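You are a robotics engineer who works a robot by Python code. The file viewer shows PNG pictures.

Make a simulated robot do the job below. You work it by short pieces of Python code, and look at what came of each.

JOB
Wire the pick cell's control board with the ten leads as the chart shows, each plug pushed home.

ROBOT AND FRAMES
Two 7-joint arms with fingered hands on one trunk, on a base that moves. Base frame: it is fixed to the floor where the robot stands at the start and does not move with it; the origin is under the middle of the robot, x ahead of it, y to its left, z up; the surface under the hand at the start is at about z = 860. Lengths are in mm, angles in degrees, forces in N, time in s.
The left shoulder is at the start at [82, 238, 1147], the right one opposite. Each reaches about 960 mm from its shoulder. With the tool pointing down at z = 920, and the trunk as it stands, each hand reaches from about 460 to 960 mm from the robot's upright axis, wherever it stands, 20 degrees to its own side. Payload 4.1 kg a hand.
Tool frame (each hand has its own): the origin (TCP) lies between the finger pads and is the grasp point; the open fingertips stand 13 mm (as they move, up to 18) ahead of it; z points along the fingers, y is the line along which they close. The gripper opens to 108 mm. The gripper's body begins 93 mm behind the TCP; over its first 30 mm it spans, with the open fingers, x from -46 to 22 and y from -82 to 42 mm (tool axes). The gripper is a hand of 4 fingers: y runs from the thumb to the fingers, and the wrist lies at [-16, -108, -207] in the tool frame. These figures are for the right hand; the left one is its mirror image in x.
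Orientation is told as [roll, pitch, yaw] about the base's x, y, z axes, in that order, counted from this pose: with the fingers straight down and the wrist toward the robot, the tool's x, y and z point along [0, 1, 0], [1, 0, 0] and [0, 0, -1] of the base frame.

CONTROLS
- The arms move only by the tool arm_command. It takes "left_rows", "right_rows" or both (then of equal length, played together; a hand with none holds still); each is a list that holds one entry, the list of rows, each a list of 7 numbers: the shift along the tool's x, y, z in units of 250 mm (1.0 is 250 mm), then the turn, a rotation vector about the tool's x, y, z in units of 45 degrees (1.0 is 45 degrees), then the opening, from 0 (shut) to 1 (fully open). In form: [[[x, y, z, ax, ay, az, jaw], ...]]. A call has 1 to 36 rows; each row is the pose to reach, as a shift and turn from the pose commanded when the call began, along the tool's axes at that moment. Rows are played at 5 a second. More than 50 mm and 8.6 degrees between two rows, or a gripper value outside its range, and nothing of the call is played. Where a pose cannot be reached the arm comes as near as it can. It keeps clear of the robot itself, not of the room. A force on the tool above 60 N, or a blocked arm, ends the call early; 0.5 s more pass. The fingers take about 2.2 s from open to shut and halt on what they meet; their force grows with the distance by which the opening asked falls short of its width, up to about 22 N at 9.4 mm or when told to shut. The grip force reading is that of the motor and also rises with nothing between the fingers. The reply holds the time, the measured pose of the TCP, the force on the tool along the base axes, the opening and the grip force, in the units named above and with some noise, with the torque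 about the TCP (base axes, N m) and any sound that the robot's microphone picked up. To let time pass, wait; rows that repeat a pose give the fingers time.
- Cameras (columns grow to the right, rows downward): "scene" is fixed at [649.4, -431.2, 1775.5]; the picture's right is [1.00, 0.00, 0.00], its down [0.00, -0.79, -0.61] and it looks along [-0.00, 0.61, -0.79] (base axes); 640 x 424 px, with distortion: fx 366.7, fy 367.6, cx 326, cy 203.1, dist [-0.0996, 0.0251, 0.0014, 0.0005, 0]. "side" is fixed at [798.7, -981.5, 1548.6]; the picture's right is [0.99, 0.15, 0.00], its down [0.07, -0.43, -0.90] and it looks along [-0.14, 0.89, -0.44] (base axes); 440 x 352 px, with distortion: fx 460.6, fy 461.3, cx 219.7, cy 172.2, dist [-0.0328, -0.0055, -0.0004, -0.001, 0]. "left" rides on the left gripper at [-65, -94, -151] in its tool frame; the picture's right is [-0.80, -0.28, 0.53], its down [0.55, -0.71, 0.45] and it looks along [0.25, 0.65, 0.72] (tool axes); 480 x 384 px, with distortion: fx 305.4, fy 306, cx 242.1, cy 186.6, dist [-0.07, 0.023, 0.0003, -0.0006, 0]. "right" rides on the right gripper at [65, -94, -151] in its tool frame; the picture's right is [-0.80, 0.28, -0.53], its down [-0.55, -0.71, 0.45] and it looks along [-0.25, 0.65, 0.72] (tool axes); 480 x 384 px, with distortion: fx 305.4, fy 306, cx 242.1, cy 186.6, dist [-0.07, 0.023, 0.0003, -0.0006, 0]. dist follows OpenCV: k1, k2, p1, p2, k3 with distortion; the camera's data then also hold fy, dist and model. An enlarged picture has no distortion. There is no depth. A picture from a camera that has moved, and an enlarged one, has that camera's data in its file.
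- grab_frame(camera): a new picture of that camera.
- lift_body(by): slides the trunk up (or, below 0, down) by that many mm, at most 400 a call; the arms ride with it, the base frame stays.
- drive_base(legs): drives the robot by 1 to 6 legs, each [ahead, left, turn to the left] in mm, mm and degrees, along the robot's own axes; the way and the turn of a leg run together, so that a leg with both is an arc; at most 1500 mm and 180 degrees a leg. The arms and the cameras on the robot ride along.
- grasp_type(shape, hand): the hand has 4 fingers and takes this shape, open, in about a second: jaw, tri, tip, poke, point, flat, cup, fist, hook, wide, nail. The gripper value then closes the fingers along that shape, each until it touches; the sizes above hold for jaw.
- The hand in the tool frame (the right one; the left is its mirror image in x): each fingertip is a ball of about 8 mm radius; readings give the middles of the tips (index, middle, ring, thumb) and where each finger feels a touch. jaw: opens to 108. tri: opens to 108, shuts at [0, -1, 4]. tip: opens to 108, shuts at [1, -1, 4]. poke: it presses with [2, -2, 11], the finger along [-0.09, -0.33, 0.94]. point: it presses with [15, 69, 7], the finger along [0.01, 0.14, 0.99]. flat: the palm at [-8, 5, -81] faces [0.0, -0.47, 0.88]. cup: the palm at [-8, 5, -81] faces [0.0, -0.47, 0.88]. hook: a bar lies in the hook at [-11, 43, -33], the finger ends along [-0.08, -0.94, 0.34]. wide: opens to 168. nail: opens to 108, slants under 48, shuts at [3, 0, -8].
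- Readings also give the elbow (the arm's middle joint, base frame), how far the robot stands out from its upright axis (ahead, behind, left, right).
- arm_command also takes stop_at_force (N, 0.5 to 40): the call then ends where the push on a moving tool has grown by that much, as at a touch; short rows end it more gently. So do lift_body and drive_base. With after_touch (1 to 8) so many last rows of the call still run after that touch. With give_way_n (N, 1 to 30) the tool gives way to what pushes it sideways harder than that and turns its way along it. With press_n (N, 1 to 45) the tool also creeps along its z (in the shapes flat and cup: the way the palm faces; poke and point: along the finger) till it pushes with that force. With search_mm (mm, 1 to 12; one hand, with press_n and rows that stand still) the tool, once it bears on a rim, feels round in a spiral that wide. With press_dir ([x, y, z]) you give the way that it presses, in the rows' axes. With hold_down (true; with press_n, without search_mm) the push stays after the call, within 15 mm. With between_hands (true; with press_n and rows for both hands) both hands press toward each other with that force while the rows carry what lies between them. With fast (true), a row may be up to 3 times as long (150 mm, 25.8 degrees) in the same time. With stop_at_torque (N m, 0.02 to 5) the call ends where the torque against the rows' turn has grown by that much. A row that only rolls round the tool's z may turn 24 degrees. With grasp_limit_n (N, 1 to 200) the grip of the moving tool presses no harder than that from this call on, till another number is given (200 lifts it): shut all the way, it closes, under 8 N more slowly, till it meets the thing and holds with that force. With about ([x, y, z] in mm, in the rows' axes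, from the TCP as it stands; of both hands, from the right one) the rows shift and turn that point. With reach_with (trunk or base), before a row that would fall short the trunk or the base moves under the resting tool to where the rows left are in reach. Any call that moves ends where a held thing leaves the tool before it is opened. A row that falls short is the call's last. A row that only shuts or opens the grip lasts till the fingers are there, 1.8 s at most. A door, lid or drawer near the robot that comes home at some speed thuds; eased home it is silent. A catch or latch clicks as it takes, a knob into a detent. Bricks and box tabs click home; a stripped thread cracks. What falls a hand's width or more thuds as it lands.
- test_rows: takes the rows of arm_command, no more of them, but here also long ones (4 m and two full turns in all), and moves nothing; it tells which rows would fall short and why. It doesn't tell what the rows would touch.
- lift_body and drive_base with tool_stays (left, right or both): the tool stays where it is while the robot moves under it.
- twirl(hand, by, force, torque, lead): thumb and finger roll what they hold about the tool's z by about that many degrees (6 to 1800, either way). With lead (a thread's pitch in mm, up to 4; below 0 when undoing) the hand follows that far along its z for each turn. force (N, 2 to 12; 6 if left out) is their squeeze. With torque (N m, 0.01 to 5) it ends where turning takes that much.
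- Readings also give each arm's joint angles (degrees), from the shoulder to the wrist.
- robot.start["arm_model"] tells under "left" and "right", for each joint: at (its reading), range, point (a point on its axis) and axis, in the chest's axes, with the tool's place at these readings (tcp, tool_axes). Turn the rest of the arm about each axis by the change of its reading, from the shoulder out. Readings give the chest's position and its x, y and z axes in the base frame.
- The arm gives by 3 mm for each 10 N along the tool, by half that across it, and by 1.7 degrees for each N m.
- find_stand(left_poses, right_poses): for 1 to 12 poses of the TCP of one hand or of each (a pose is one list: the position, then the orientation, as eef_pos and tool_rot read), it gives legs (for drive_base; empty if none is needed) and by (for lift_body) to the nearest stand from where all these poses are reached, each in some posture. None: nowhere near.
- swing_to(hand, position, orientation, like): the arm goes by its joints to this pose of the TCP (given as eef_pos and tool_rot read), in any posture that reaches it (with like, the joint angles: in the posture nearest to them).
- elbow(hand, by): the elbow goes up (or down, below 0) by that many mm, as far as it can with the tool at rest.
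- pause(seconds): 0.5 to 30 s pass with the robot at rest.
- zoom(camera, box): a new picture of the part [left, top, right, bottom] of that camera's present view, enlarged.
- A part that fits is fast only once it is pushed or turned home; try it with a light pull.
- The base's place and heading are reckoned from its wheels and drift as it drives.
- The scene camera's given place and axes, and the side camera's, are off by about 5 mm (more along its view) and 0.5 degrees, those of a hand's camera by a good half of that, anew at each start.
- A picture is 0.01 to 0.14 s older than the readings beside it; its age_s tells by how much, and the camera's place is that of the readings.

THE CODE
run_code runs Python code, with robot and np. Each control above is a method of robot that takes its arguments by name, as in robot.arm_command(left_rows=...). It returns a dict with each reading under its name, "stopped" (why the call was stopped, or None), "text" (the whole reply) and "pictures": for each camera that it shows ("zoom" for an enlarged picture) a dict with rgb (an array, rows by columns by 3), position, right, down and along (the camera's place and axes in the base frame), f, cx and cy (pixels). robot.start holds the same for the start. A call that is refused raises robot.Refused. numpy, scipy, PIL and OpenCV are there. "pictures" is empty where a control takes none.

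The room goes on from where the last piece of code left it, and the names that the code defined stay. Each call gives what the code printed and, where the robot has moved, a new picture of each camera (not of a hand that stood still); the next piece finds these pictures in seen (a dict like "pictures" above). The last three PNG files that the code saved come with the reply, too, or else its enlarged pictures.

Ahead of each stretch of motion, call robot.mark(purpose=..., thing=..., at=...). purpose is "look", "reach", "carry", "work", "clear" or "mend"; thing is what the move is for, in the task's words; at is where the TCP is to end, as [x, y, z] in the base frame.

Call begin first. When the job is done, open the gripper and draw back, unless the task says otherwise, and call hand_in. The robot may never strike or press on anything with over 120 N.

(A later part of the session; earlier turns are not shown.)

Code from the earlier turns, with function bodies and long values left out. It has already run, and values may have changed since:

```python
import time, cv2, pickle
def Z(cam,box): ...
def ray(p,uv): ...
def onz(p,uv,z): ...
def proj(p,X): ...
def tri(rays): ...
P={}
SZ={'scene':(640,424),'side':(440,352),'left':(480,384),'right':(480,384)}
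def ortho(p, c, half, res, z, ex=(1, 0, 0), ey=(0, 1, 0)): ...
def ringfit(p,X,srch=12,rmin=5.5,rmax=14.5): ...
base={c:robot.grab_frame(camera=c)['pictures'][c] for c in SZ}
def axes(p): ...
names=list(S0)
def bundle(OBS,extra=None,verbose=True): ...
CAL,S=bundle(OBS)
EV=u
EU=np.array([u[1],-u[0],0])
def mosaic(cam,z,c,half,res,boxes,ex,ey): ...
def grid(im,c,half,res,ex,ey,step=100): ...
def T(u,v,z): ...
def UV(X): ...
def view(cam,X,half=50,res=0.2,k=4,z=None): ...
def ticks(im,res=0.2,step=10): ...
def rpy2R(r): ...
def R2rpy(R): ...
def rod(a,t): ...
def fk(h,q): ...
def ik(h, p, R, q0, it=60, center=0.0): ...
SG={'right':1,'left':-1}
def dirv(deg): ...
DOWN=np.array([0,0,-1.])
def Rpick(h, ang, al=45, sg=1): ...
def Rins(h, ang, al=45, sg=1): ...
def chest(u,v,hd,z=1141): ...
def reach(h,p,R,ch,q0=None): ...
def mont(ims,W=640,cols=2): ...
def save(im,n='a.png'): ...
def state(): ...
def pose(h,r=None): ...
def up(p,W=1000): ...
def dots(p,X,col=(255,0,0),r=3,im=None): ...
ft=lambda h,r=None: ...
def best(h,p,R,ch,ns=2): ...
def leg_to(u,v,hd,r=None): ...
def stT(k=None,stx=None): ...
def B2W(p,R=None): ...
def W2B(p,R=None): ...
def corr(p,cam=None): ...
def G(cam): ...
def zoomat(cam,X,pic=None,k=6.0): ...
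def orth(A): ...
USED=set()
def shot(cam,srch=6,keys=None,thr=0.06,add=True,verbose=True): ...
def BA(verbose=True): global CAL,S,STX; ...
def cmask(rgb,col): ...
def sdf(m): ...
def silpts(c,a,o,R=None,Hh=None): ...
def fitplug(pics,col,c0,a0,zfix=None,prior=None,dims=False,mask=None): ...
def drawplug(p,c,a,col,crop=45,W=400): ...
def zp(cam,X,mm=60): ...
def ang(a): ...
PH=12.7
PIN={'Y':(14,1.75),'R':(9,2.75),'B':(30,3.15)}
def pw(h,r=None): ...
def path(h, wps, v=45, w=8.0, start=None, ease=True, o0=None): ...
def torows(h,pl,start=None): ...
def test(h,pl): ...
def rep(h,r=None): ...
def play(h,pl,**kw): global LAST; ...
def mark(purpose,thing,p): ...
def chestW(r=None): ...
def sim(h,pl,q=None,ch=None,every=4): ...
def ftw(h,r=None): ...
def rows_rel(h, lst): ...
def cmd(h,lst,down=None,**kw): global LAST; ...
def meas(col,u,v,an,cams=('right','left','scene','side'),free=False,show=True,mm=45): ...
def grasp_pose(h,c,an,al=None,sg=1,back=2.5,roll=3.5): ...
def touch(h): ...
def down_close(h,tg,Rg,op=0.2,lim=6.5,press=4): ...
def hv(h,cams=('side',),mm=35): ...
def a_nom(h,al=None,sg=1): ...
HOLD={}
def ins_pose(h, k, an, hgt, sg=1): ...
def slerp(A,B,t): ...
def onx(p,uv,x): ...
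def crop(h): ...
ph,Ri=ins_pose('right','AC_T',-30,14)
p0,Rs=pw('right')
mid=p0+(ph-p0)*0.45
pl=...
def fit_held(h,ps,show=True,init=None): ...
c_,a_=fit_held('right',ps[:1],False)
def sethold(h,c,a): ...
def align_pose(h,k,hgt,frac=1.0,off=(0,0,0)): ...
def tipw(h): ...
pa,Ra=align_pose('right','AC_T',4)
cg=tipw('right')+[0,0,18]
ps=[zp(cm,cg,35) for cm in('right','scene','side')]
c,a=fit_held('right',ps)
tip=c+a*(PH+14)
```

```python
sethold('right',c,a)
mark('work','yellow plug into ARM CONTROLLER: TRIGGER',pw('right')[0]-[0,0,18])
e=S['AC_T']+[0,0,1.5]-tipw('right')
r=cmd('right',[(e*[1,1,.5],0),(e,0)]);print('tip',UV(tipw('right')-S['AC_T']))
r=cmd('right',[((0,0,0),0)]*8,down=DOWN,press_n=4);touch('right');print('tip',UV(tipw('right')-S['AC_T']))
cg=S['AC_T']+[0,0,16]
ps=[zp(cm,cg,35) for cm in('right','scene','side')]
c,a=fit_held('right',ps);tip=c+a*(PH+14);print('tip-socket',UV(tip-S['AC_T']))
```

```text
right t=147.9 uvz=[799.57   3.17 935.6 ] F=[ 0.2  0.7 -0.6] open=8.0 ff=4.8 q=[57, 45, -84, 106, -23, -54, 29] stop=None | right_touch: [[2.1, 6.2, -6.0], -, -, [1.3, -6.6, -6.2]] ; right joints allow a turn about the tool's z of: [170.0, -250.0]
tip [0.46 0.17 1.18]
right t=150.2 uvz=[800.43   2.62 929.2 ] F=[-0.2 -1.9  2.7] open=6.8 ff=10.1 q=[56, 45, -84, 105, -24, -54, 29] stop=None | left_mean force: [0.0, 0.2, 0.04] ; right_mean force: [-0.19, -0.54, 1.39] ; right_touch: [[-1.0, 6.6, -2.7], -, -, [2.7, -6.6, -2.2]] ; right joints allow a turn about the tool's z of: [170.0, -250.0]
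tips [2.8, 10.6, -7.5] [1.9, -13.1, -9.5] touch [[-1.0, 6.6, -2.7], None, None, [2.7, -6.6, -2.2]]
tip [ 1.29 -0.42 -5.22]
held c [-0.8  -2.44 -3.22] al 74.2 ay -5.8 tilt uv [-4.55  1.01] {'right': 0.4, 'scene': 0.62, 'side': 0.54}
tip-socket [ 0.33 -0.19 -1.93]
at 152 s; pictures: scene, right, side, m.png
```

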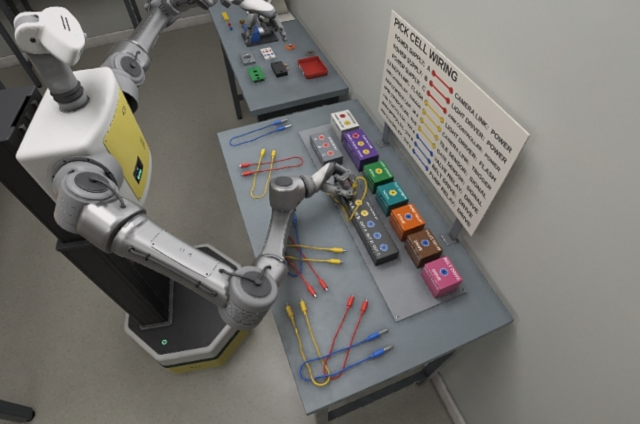

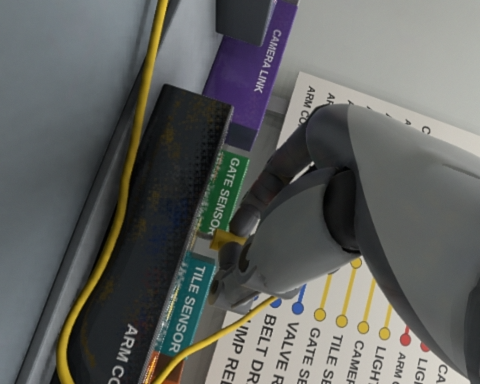

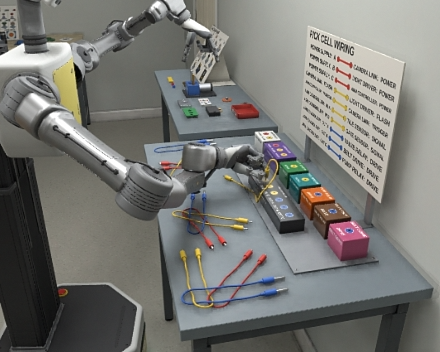

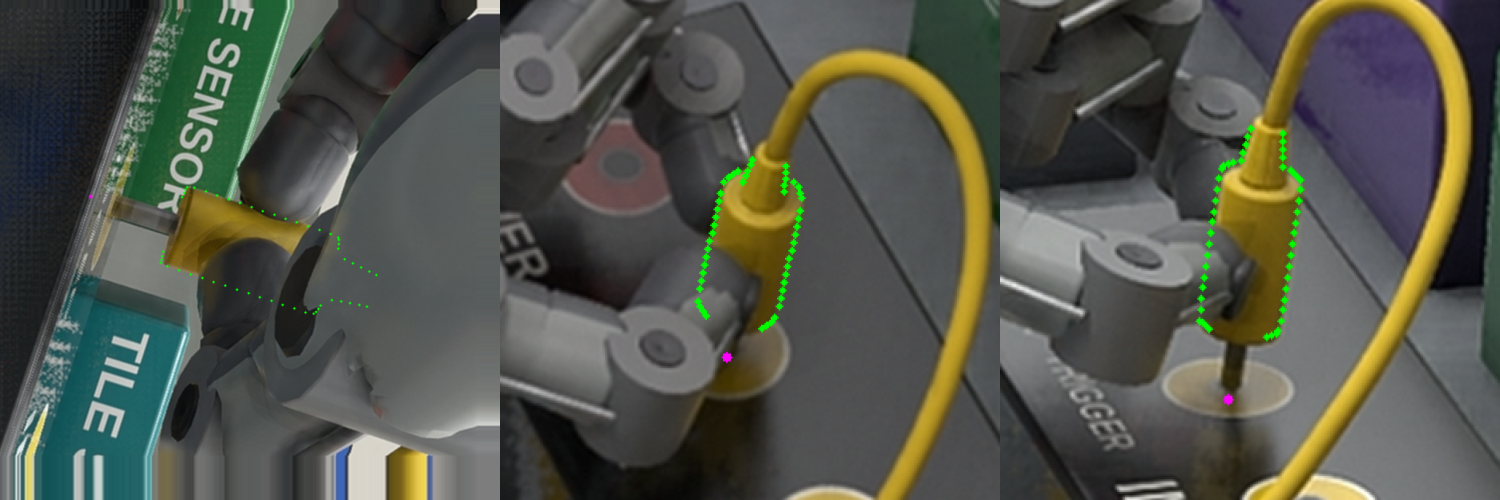

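```python
sethold('right',c,a)
r=cmd('right',[(-EU*0.8,0),(-EU*1.6,0),(-EU*1.6,0),(-EU*1.6,0)],grasp_limit_n=20);touch('right');print('tip',UV(tipw('right')-S['AC_T']))
ps=[zp(cm,cg,35) for cm in('right','scene','side')]
c,a=fit_held('right',ps);tip=c+a*(PH+14);print('tip-socket',UV(tip-S['AC_T']))
```

```text
right t=155.2 uvz=[798.34   1.93 928.2 ] F=[-1.6 -0.9  0.3] open=3.9 ff=13.1 q=[56, 45, -84, 106, -24, -54, 29] stop=None | left_mean force: [-0.23, -0.23, 0.2] ; right_mean force: [-0.49, -1.64, 0.66] ; right_touch: [[-0.6, 5.6, -2.1], -, -, [-2.2, -5.8, -2.4]] ; right joints allow a turn about the tool's z of: [170.0, -250.0]
tips [3.2, 10.4, -7.8] [1.8, -11.1, -7.7] touch [[-0.6, 5.6, -2.1], None, None, [-2.2, -5.8, -2.4]]
tip [-1.8  -0.86 -2.92]
held c [-1.72 -1.21 -1.99] al 74.8 ay -5.5 tilt uv [-5.04  1.55] {'right': 0.4, 'scene': 0.52, 'side': 0.62}
tip-socket [-0.12 -0.33 -2.38]
at 157 s; pictures: scene, side, m.png
```

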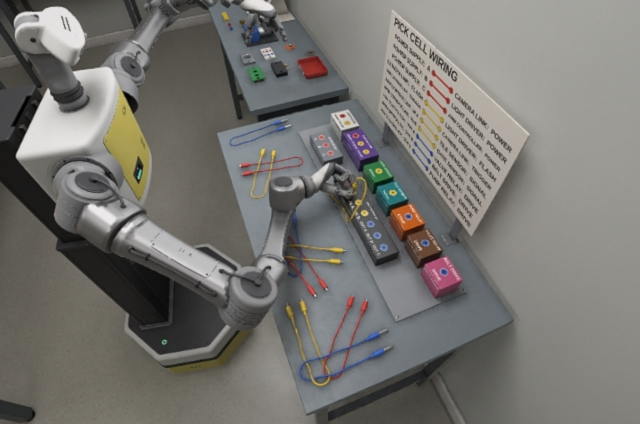

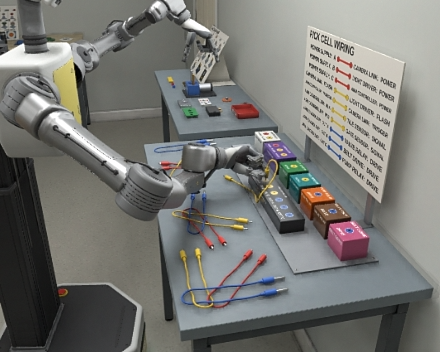

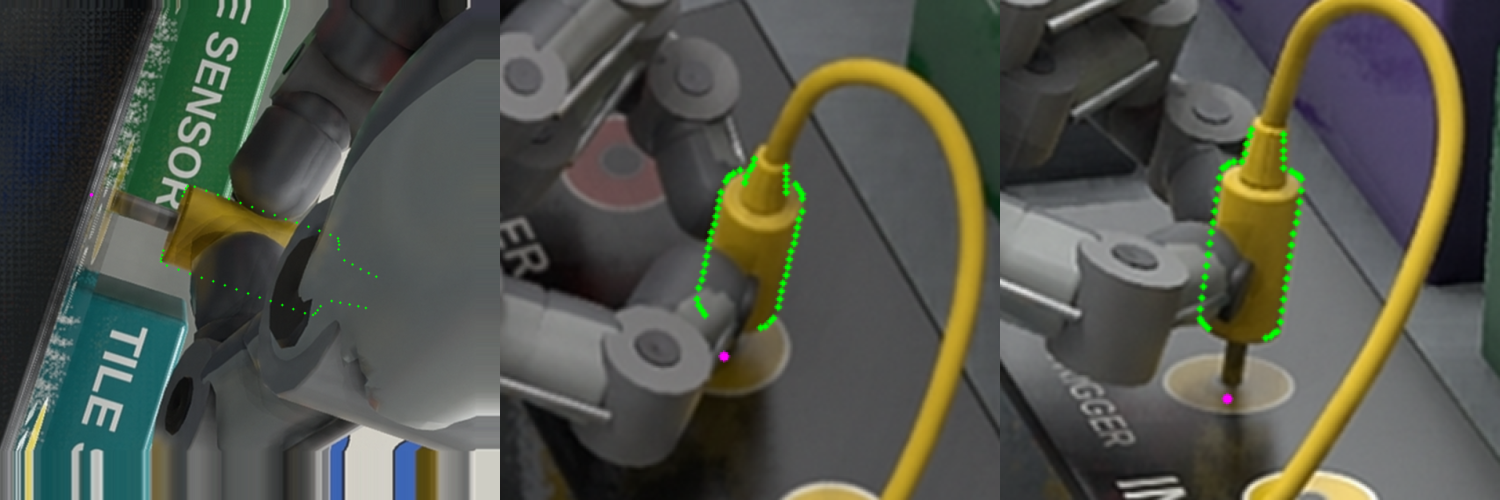

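```python
sethold('right',c,a)
d=-EU*1.5+EV*0.0
r=cmd('right',[(d*.6,0)]+[(d,0)]*5,down=DOWN,press_n=8);touch('right');print('tip',UV(tipw('right')-S['AC_T']))
ps=[zp(cm,cg,35) for cm in('right','scene','side')]
c,a=fit_held('right',ps);tip=c+a*(PH+14);print('tip-socket',UV(tip-S['AC_T']))
```

```text
right t=160.6 uvz=[796.23   4.79 923.2 ] F=[-0.9 -0.5  2.1] open=3.1 ff=20.5 q=[55, 44, -84, 105, -25, -54, 30] stop=None | left_mean force: [-0.04, 0.12, 0.03] ; right_mean force: [-0.78, -1.02, 2.79] ; right_touch: [[0.2, 6.3, -0.5], -, -, [-0.1, -6.0, -2.1]] ; right joints allow a turn about the tool's z of: [170.0, -250.0]
tips [4.4, 10.0, -6.8] [1.7, -10.0, -8.7] touch [[0.2, 6.3, -0.5], None, None, [-0.1, -6.0, -2.1]]
tip [-2.19  2.51 -7.38]
held c [-3.85 -2.54  0.01] al 73.9 ay -5.6 tilt uv [-4.24  1.09] {'right': 0.31, 'scene': 0.6, 'side': 0.71}
tip-socket [-0.3  -0.23 -6.21]
at 162 s; pictures: scene, right, side, m.png
```

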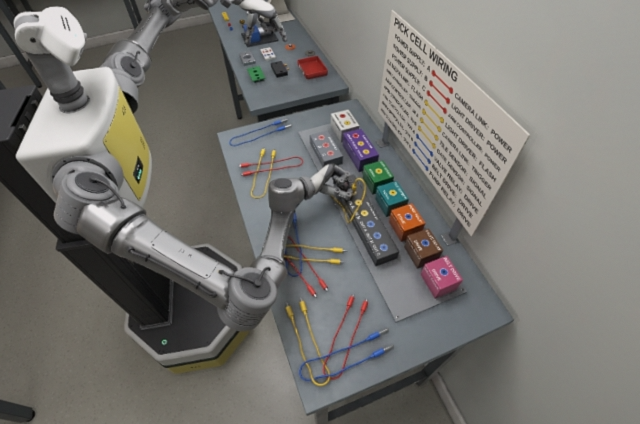

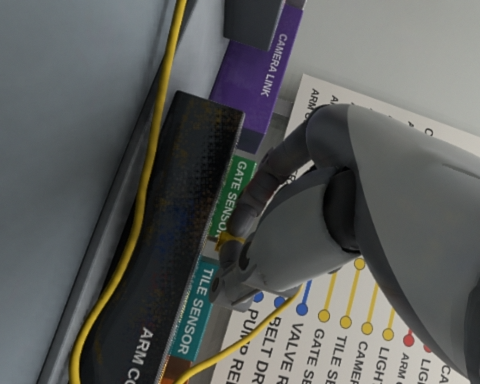

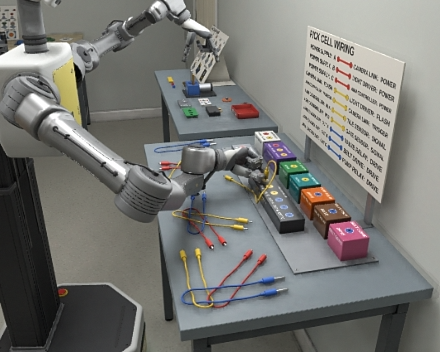

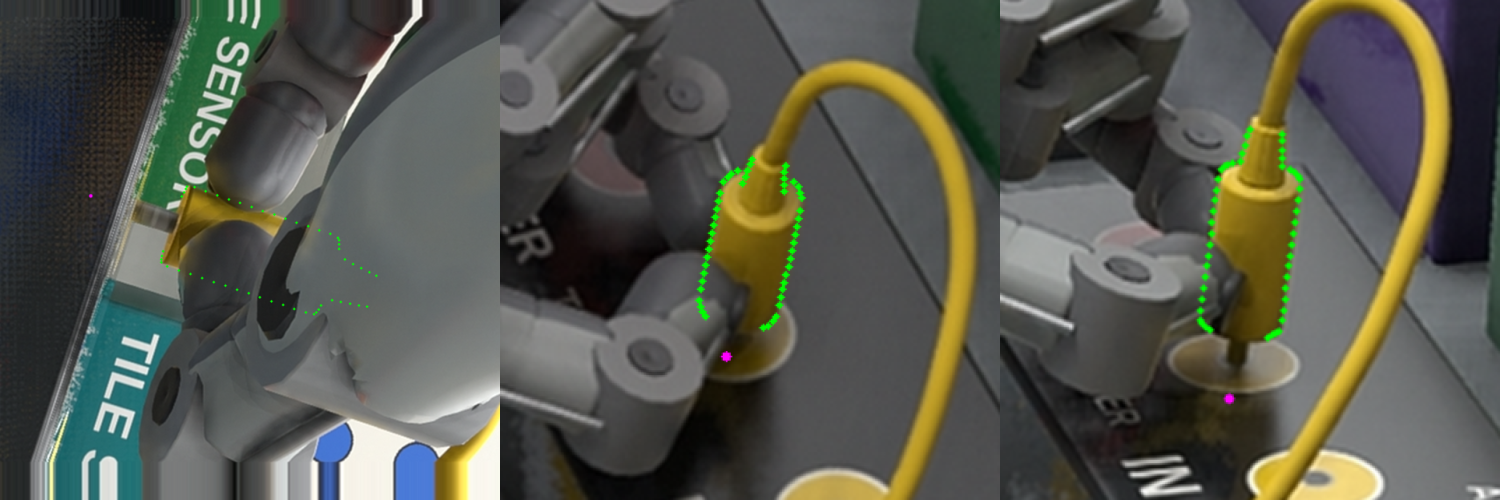

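```python
PN={'right':np.array([1.5,-2.0,-4.5]),'left':np.array([-1.5,-2.0,-4.5])}
p0,Rs=pw('right');tgt=c-a*22-Rs@PN['right'];e=tgt-p0;print(UV(e))
r=cmd('right',[((0,0,0),0.17)],grasp_limit_n=200)
r=cmd('right',[(e*[.5,.5,.3],.17),(e*[1,1,.7],.17),(e,.17),(e,.07)]);touch('right');print('err',UV(tgt-pw('right')[0]))
cg=S['AC_T']+[0,0,22]
ps=[zp(cm,cg,35) for cm in('right','scene','side')]
c,a,q,_=fitplug(ps,'Y',c,a);print('tip-socket',UV(c+a*(PH+14)-S['AC_T']),np.degrees(UV(a)[:2]),q)
save(mont([drawplug(p,c,a,'Y',40,500) for p in ps],500,3),'m.png')
```

```text
[ 6.5  -4.14 25.34]
right t=165.8 uvz=[797.84   3.95 921.6 ] F=[ 0.   0.  -0.1] open=19.5 ff=0.0 q=[55, 44, -84, 105, -25, -54, 30] stop=None | left_mean force: [0.07, 0.09, -0.04] ; right_mean force: [-1.0, -0.03, 0.35] ; right joints allow a turn about the tool's z of: [170.0, -250.0]
right t=168.0 uvz=[802.57  -1.54 946.6 ] F=[-0.1 -0.7 -0.1] open=6.8 ff=0.1 q=[57, 46, -83, 107, -22, -54, 28] stop=None | right joints allow a turn about the tool's z of: [170.0, -250.0]
tips [3.2, 12.0, -7.4] [1.2, -11.5, -8.7] touch None
err [0.16 2.18 1.94]
tip-socket [-0.05  0.2  -6.04] [-4.11  0.29] [0.98 0.23 0.56]
at 170 s; pictures: scene, right, side, m.png
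```

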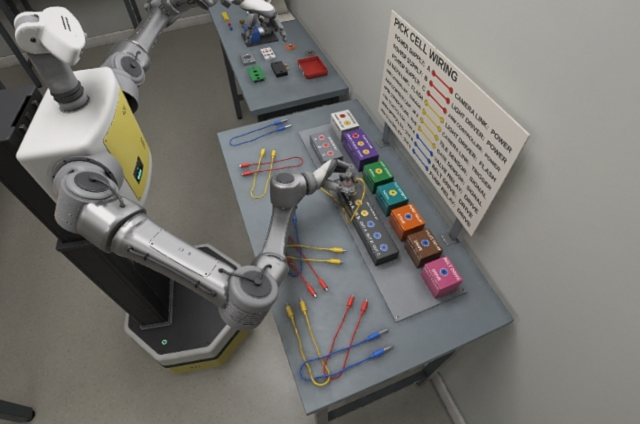

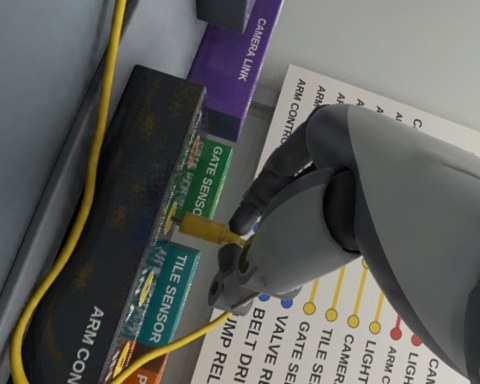

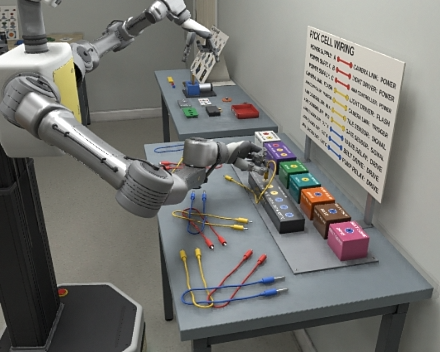

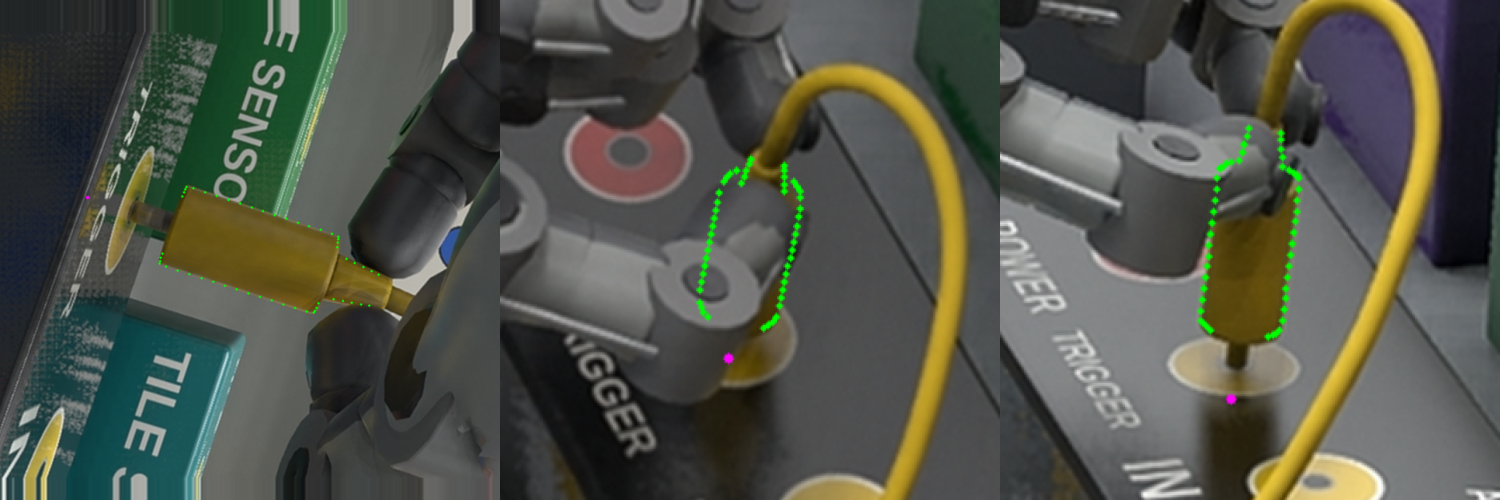

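```python
mark('work','push yellow plug home in ARM CONTROLLER: TRIGGER',pw('right')[0]-[0,0,10])
r=cmd('right',[(EV*1.0,0.0)],grasp_limit_n=10);touch('right')
r=cmd('right',[(-EU*min(1,k/4)*0.8,0.0) for k in range(1,11)],down=DOWN,press_n=10);touch('right')
ps=[zp(cm,cg,35) for cm in('right','scene','side')]
c,a,q,_=fitplug(ps,'Y',c-[0,0,6],a);print('tip-socket',UV(c+a*(PH+14)-S['AC_T']),np.degrees(UV(a)[:2]),q)
save(mont([drawplug(p,c,a,'Y',40,500) for p in ps],500,3),'m.png')
```

```text
right t=170.9 uvz=[803.15  -0.04 947.  ] F=[ 0.  -0.3  1.1] open=0.2 ff=10.2 q=[57, 46, -83, 107, -22, -54, 28] stop=None | right_touch: [[3.6, 2.7, -6.2], -, -, [3.1, -2.7, -5.7]] ; right joints allow a turn about the tool's z of: [170.0, -250.0]
tips [2.4, 8.9, -6.7] [2.4, -9.2, -8.5] touch [[3.6, 2.7, -6.2], None, None, [3.1, -2.7, -5.7]]
right t=173.2 uvz=[804.14   0.   944.4 ] F=[-0.5 -0.7  9.2] open=0.2 ff=9.6 q=[57, 46, -82, 106, -22, -54, 28] stop=None | left_mean force: [0.17, -0.03, 0.0] ; right_mean force: [-0.77, -0.59, 9.56] ; right_touch: [[2.5, 4.0, -5.6], -, -, [2.4, -3.9, -5.5]] ; right joints allow a turn about the tool's z of: [170.0, -250.0]
tips [2.4, 8.9, -6.7] [1.9, -8.3, -9.0] touch [[2.5, 4.0, -5.6], None, None, [2.4, -3.9, -5.5]]
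tip-socket [ -0.31   0.47 -14.14] [-3.64  0.55] [0.67 0.21 0.5 ]
at 175 s; pictures: scene, right, side, m.png
```

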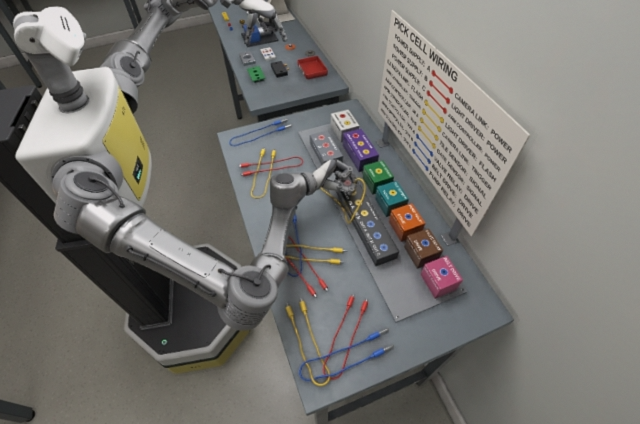

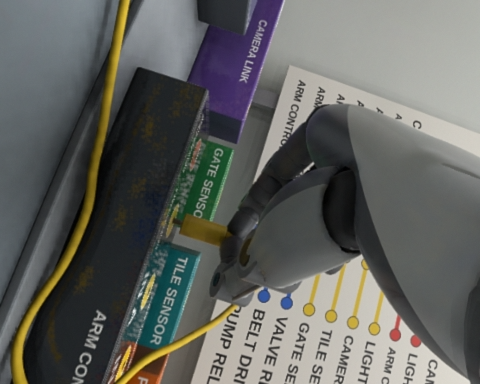

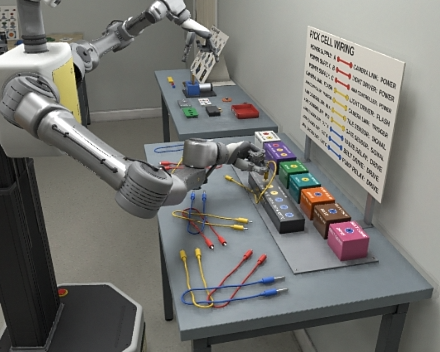

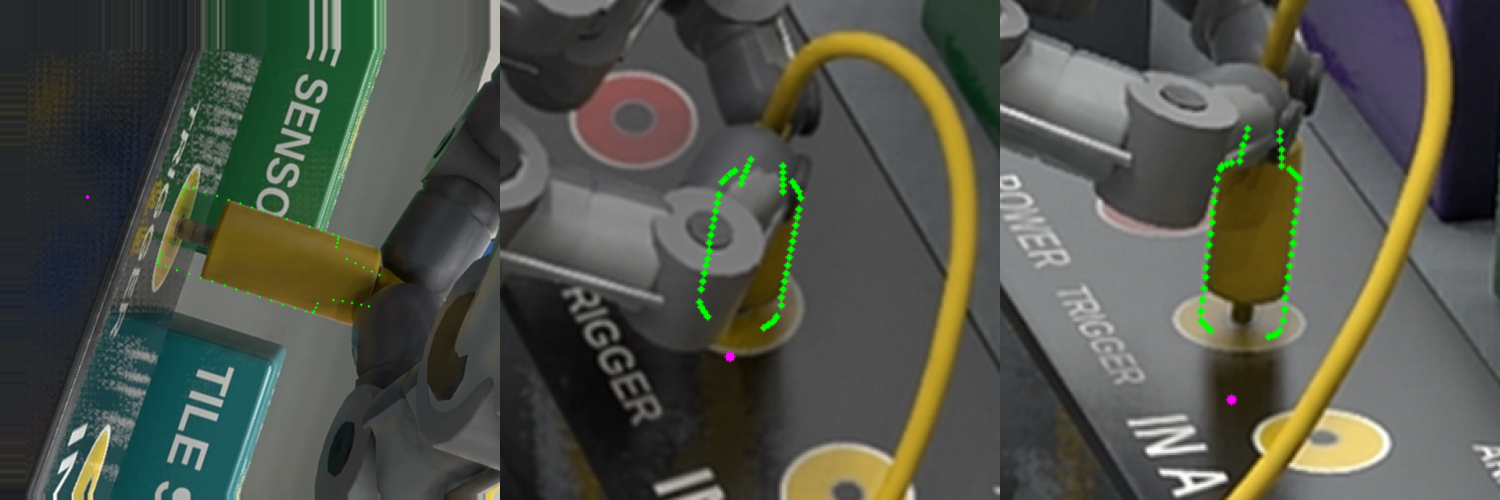

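```python
r=cmd('right',[(-EU*min(1,k/3)*3.0,0.0) for k in range(1,11)],down=DOWN,press_n=18,grasp_limit_n=200);touch('right')
ps=[zp(cm,cg,35) for cm in('right','side')]
save(mont([p['rgb'] for p in ps],600,2),'m.png')
```

```text
right t=179.4 uvz=[798.43   0.5  939.8 ] F=[ 2.2 -0.3 17.5] open=0.2 ff=22.0 q=[56, 45, -82, 106, -24, -54, 28] stop=None | left_mean force: [-0.06, -0.09, -0.05] ; right_mean force: [1.05, -0.54, 15.55] ; right_touch: [[2.7, 3.8, -6.4], -, -, [4.1, -2.0, -4.0]] ; right joints allow a turn about the tool's z of: [170.0, -250.0] ; heard: snap
tips [3.1, 8.0, -6.5] [2.3, -7.6, -9.5] touch [[2.7, 3.8, -6.4], None, None, [4.1, -2.0, -4.0]]
at 181 s; pictures: scene, right, side, m.png
```

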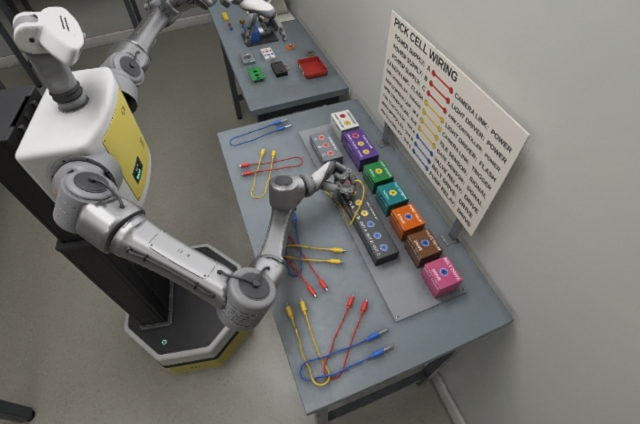

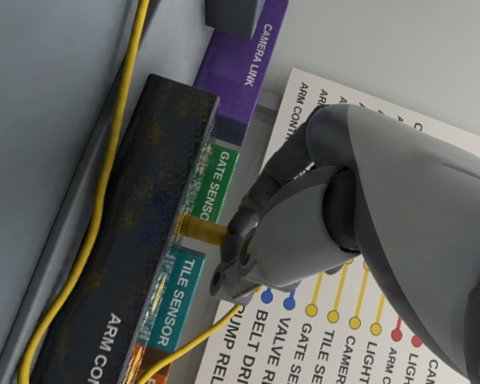

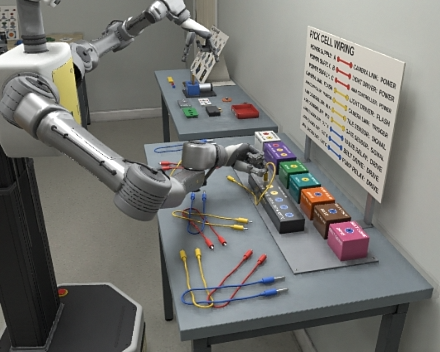

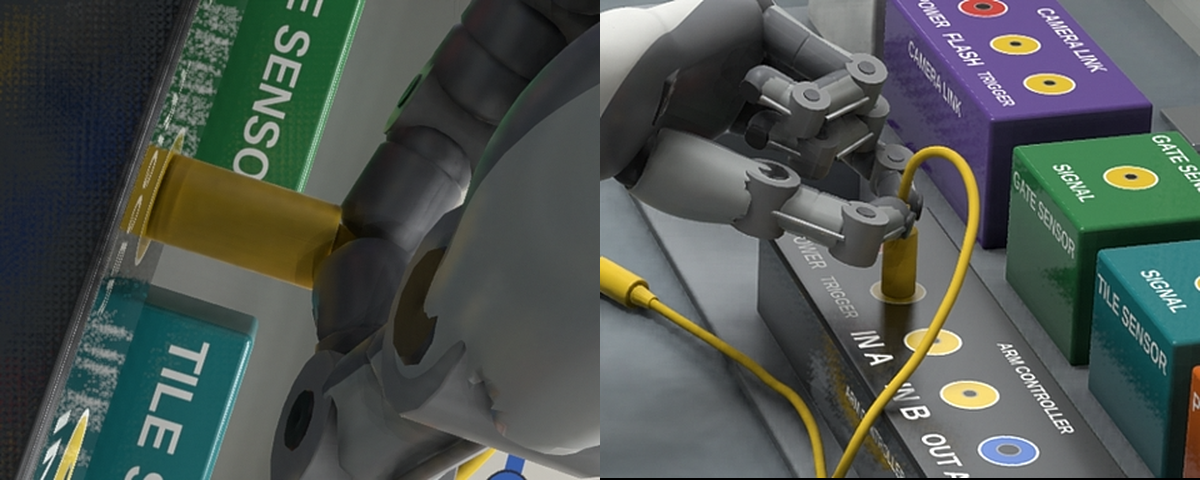

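```python
USED.add('AC_T')
def topview(u0,u1,v0,v1,cams=('scene','side'),res=0.6,z=None,k=None,name='t.png'):
    cT=T((u0+u1)/2,(v0+v1)/2,z or 864);half=((v1-v0)/2,(u1-u0)/2);ims=[]
    for cm in cams:
        g=G(cm);uv=proj(g,[T(u,v,z or 864) for u in(u0,u1) for v in(v0,v1)]);W,H=SZ[cm]
        if cm in('scene','side'):
            l,t=np.maximum(uv.min(0),0);r_,b=np.minimum(uv.max(0),[W,H]);g=corr(Z(cm,[l,t,r_,b]))
        ims.append(grid(ortho(g,cT,half,res,z or 864,-EV,EU),cT,half,res,-EV,EU,50))
    save(np.hstack(ims),name)
def grid(im,c,half,res,ex,ey,step=100):
    im=im.copy();hx,hy=half;u0=c@EU;v0=c@EV
    for v in range(-1000,1000,step):
        col=int(round((hx-(v-v0))/res))
        if 0<=col<im.shape[1]: cv2.putText(im,str(v),(col+2,12),0,0.4,(255,255,255),1);im[::8,col]=255
    for u in range(0,1500,step):
        row=int(round((hy-(u-u0))/res))
        if 0<=row<im.shape[0]: cv2.putText(im,str(u),(2,row-2),0,0.4,(255,255,255),1);im[row,::8]=255
    return im
topview(520,860,-150,250)
```

```text
at 184 s; pictures: t.png
```

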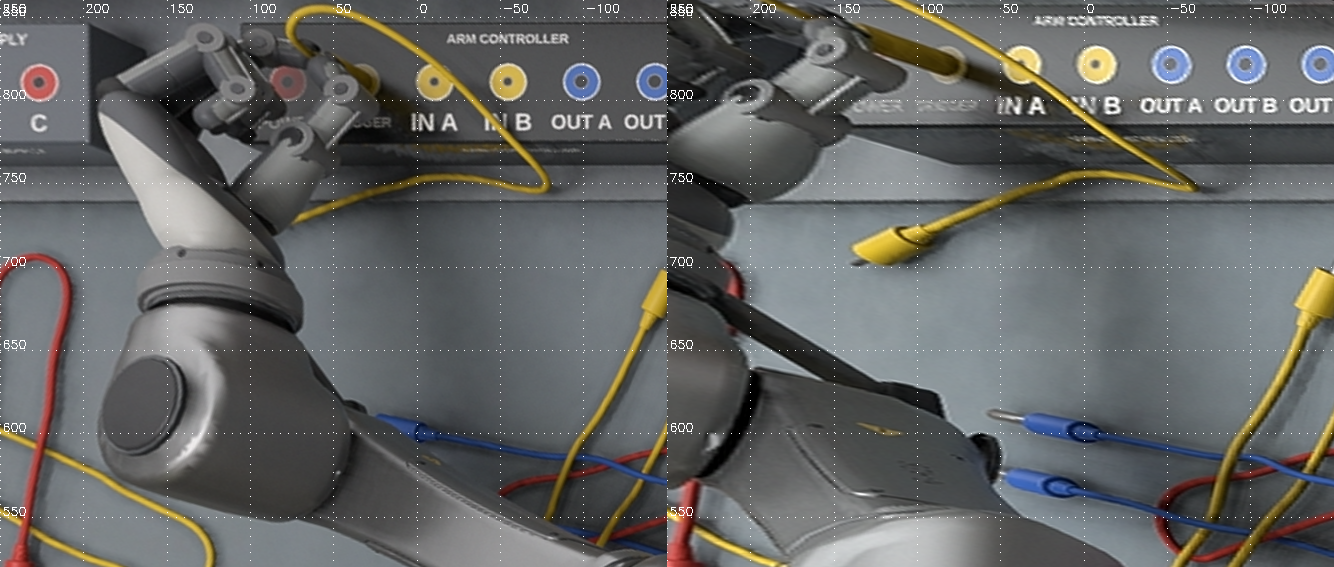

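```python
c2,a2=meas('Y',712,112,112,cams=('side',))
u_=S['LD_P']-S['BELT'];print('row angle',ang(u_))
for k in names: print(k,UV(S[k]),end='; ')
g=corr(base['scene'],'scene')
def cor(pn,uv,z): return UV(onz(corr(P[pn]),uv,z))[:2]
print()
print('PS',[cor('s1',x,906.2) for x in[(89,176),(191,149),(277,297),(168,327)]])
print('LD',[cor('s1',x,926.3) for x in[(210,53),(311,29),(372,122),(270,149)]])
print('CL',[cor('s1',x,926.3) for x in[(280,166),(385,140),(485,287),(376,318)]])
print('GATE',[cor('s2',x,926.3) for x in[(231,58),(331,31),(391,112),(287,142)]])
print('AC',[cor('s2',x,906.2) for x in[(76,134),(178,104)]],[cor('s3',x,906.2) for x in[(128,210),(238,174)]])
print('BELT',[cor('s3',x,926.3) for x in[(359,237),(467,196),(549,314),(433,359)]])
```

```text
plug [711.9  108.05 866.4 ] ang 113.6 az -0.00 {'side': np.float64(0.75)}
row angle 90.08664949923374
PS_A [793.91 270.79 906.19]; PS_B [793.95 228.83 906.19]; PS_C [794.   186.71 906.19]; LD_P [898.94 330.08 926.27]; LD_F [899.04 288.02 926.27]; CL_P [899.15 215.92 926.27]; CL_F [899.16 173.91 926.27]; CL_T [899.26 131.75 926.27]; GATE [899.3   38.63 926.27]; TILE [899.5  -56.48 926.27]; PUMP [ 899.61 -151.59  926.27]; VALVE [ 899.77 -246.75  926.27]; BELT [ 899.95 -341.8   926.27]; AC_P [794.22  44.46 906.19]; AC_T [794.32   2.41 906.19]; IN_A [794.4  -39.67 906.19]; IN_B [794.47 -81.74 906.19]; OUT_A [ 794.46 -123.82  906.19]; OUT_B [ 794.51 -165.89  906.19]; OUT_C [ 794.66 -207.9   906.19]; 
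PS [array([760.21, 296.75]), array([828.04, 297.24]), array([827.26, 158.41]), array([758.84, 158.74])]
LD [array([864.3 , 356.39]), array([933.98, 355.37]), array([932.77, 258.68]), array([864.29, 258.41])]
CL [array([863.93, 242.04]), array([933.23, 240.61]), array([933.4 , 104.35]), array([864.47, 104.41])]
GATE [array([864.2 ,  76.81]), array([931.62,  75.28]), array([934.5 ,   2.07]), array([866.12,   3.14])]
AC [array([759.71,  70.13]), array([827.22,  70.16])] [array([ 758.71, -233.56]), array([ 828.17, -235.47])]
BELT [array([ 862.36, -303.94]), array([ 931.89, -303.58]), array([ 932.95, -380.74]), array([ 861.34, -380.27])]
at 186 s; pictures: m.png
```

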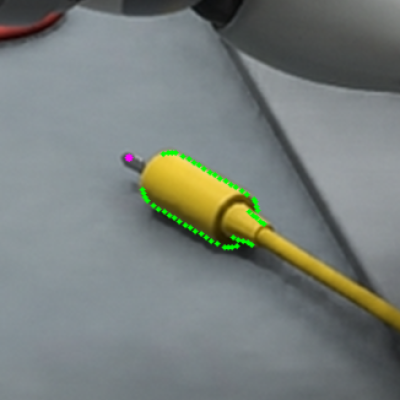

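```python
BOX={'PS':(759.5,828.5,158.5,298,906.2),'AC':(759.5,828.5,-235,71,906.2),'LD':(864,934,258,357,926.3),'CL':(864,934,104,243,926.3),'GATE':(864,934,1,77,926.3),'TILE':(864,934,-94,-19,926.3),'PUMP':(864,934,-189,-114,926.3),'VALVE':(864,934,-284,-209,926.3),'BELT':(863,934,-380,-304,926.3),'plate':(737,962,-398,368,864.3),'table':(455,1030,-515,476,860.3)}
def handballs(h,op=21):
    g=(op-21)/2
    ch={'idx':[((1,18+g,-6.4),7.5),((3,31+g*.85,-19),9.5),((8,42+g*.5,-45),10),((14,33,-88),11)],
        'mid':[((-11,36,-88),11),((-14,35,-31),10.5),((-11,5,-32),10),((-9,-5,-51),8)],
        'ring':[((-36,32,-88),12),((-33,25.5,-38),11),((-29,-4,-42),11),((-27,-8,-60),8)],
        'th':[((-.5,-18-g,-6),8.5),((-3,-42-g*.85,-16),11.5),((-1,-38-g*.5,-50),14),((0,-25,-90),19)],
        'palmA':[((8,22,-98),18),((2,-55,-140),24)],'palmB':[((-33,22,-98),18),((-30,-55,-140),22)],
        'wrist':[((-16,-72,-160),44),((-16,-108,-207),62)],
        'cam':[((67,-99,-157),21),((20,-85,-170),12)]}
    out=[]
    for n,l in ch.items():
        for i in range(len(l)):
            if i<len(l)-1:
                (a,ra),(b,rb)=l[i],l[i+1];a=np.array(a,float);b=np.array(b,float);m=max(2,int(np.linalg.norm(b-a)/7))
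                for j in range(m): t=j/m;out.append((n+str(i),a+(b-a)*t,ra+(rb-ra)*t-(1.5 if j and ra<13 else 0)))
            else: out.append((n+str(i),np.array(l[i][0],float),l[i][1]))
    return [o[0] for o in out],np.array([o[1] for o in out])*[SG[h],1,1],np.array([o[2] for o in out])
MU=np.c_[EU,EV,[0,0,1]]
LYING={}
def clear(h,p,R,op=21,skip=(),top=3,extra=()):
    nm,C,rad=handballs(h,op);X=(p+C@R.T)@MU;res={}
    obs={k:(np.array([b[0],b[2],700]),np.array([b[1],b[3],b[4]])) for k,b in BOX.items()}
    obs['chart']=(np.array([1005,-290,955]),np.array([1020,270,1320]))
    for k,(lo,hi) in obs.items():
        d=np.linalg.norm(np.maximum(np.maximum(lo-X,X-hi),0),axis=1)-rad
        if k in('table',): d=np.where([n in('idx0','th0') for n in nm],99,d)
        i=d.argmin();res[k]=(round(float(d[i]),1),nm[i])
    segs={k:(UV(S[k]),UV(S[k])+[0,0,22],6.5) for k in USED if k not in skip}
    segs.update({k+'n':(UV(S[k])+[0,0,25],UV(S[k])+[0,0,36],3) for k in USED if k not in skip})
    for i,(c,an) in enumerate(extra): segs['plug%d'%i]=(UV(c-dirv(an)*8),UV(c+dirv(an)*8),6.5)
    for k,(a,b,r_) in segs.items():
        t=np.clip((X-a)@(b-a)/((b-a)@(b-a)),0,1);d=np.linalg.norm(X-a-t[:,None]*(b-a),axis=1)-rad-r_;i=d.argmin();res[k]=(round(float(d[i]),1),nm[i])
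    return sorted([(v[0],k,v[1]) for k,v in res.items() if k not in skip])[:top]
PC={'right':np.array([0.8,-0.3,-6.2]),'left':np.array([-0.8,-0.3,-6.2])}
for al in(55,60,66,72):
    for da in(0,-6):
        tg,Rg=grasp_pose('right',c2,a2+da,al=al,roll=1.0,back=3.0);print(al,da,clear('right',tg,Rg))
save(np.zeros((8,8,3),np.uint8),'m.png')
```

```text
55 0 [(-10.2, 'AC', 'ring0'), (-0.2, 'plate', 'ring1'), (3.7, 'table', 'th1')]
55 -6 [(-10.2, 'AC', 'ring0'), (-0.2, 'plate', 'ring1'), (3.7, 'table', 'th1')]
60 0 [(-10.1, 'AC', 'ring0'), (1.0, 'plate', 'idx0'), (4.4, 'table', 'th1')]
60 -6 [(-10.1, 'AC', 'ring0'), (0.7, 'plate', 'idx0'), (4.4, 'table', 'th1')]
66 0 [(-9.9, 'AC', 'ring0'), (1.0, 'plate', 'idx0'), (5.2, 'table', 'th1')]
66 -6 [(-7.3, 'AC', 'ring0'), (0.7, 'plate', 'idx0'), (5.2, 'table', 'th1')]
72 0 [(-7.9, 'AC', 'ring0'), (1.0, 'plate', 'idx0'), (6.0, 'table', 'th1')]
72 -6 [(-5.7, 'AC', 'ring0'), (0.7, 'plate', 'idx0'), (6.0, 'table', 'th1')]
at 186 s; pictures: m.png
```

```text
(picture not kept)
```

```python
for al in(60,66):
    for da in(-16,-22,-28):
        tg,Rg=grasp_pose('right',c2,a2+da,al=al,roll=1.0,back=3.0);print(al,da,clear('right',tg-EU*2,Rg))
def checkpath(h,pl,skip=(),extra=(),op=None):
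    w=[(clear(h,p,R,max(8,o*110) if op is None else op,skip,1,extra)[0],i) for i,(p,R,o) in enumerate(pl)]
    print('rows',len(pl),'least room',sorted(w)[:3],'|',test(h,pl).split('\n')[0])
def backdir(h):
    z=pw(h)[1][:,2].copy();z[2]=0;return -z/np.linalg.norm(z)
tg,Rg=grasp_pose('right',c2,a2-24,al=62,roll=1.0,back=3.5);tg=tg-EU*1.5
p0,Rs=pw('right');b=backdir('right')
w1=p0+b*35+[0,0,14];pre=tg+[0,0,26]-EU*4
pl=path('right',[(w1,Rs,.19),((w1+pre)/2+[0,0,25]-EU*20,slerp(Rs,Rg,.6),.19),(pre+[0,0,15]-EU*8,Rg,.19),(pre,Rg,.19)],v=30,w=7.5,o0=.19)
checkpath('right',pl)
```

```text
60 -16 [(-1.0, 'AC', 'mid0'), (2.2, 'plate', 'idx0'), (4.4, 'table', 'th1')]
60 -22 [(2.3, 'plate', 'idx0'), (2.8, 'AC', 'mid0'), (4.4, 'table', 'th1')]
60 -28 [(2.7, 'plate', 'idx0'), (4.4, 'table', 'th1'), (7.0, 'AC', 'mid1')]
66 -16 [(2.0, 'AC', 'ring0'), (2.2, 'plate', 'idx0'), (5.2, 'table', 'th1')]
66 -22 [(2.3, 'plate', 'idx0'), (3.7, 'AC', 'mid0'), (5.2, 'table', 'th1')]
66 -28 [(2.6, 'plate', 'idx0'), (5.2, 'table', 'th1'), (6.9, 'AC', 'mid0')]
rows 18 least room [((9.4, 'AC', 'mid1'), 17), ((12.4, 'AC_Tn', 'th0'), 0), ((15.8, 'AC', 'mid1'), 16)] | every row is in reach
at 188 s; pictures: scene, side
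```

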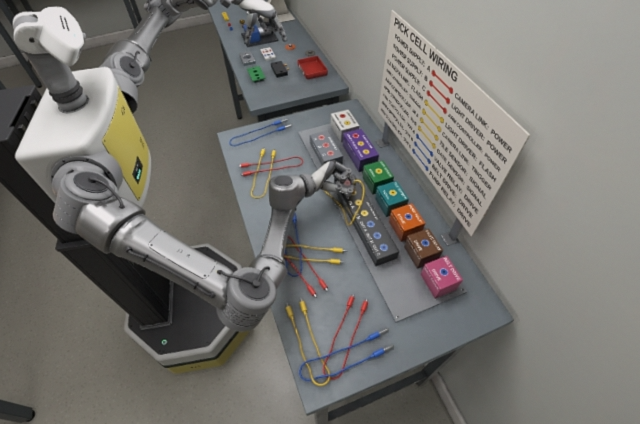

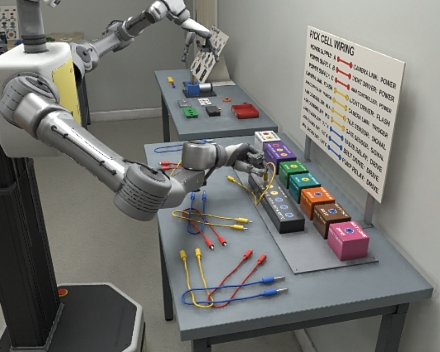

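```python
mark('clear','yellow plug in ARM CONTROLLER: TRIGGER',w1)
r=cmd('right',[((0,0,2),.1),((0,0,4),.19),((0,0,4),.19)])
mark('reach','yellow lead, second plug',pre)
pl=path('right',[(w1,Rs,.19),((w1+pre)/2+[0,0,25]-EU*20,slerp(Rs,Rg,.6),.19),(pre+[0,0,15]-EU*8,Rg,.19),(pre,Rg,.19)],v=30,w=7.5)
r=play('right',pl);print('err',UV(pre-pw('right')[0]))
c2,a2=meas('Y',712,108,113,cams=('right','side'))
topview(620,950,-150,250,cams=('scene',))
```

```text
right t=189.6 uvz=[799.21   0.3  935.5 ] F=[0.1 0.  0.8] open=22.4 ff=0.0 q=[55, 45, -82, 106, -24, -54, 28] stop=None | right joints allow a turn about the tool's z of: [170.0, -250.0]
right t=193.8 uvz=[706.5  107.19 888.5 ] F=[-0.1  1.1 -1.1] open=20.6 ff=0.2 q=[38, 31, -48, 116, 32, -69, 71] stop=None | right joints allow a turn about the tool's z of: [110.0, -50.0]
err [ 0.09 -0.44  0.55]
plug [709.5 108.  866.4] ang 115.1 az 0.00 {'right': np.float64(0.42), 'side': np.float64(0.65)}
at 196 s; pictures: scene, right, side, m.png, t.png
```

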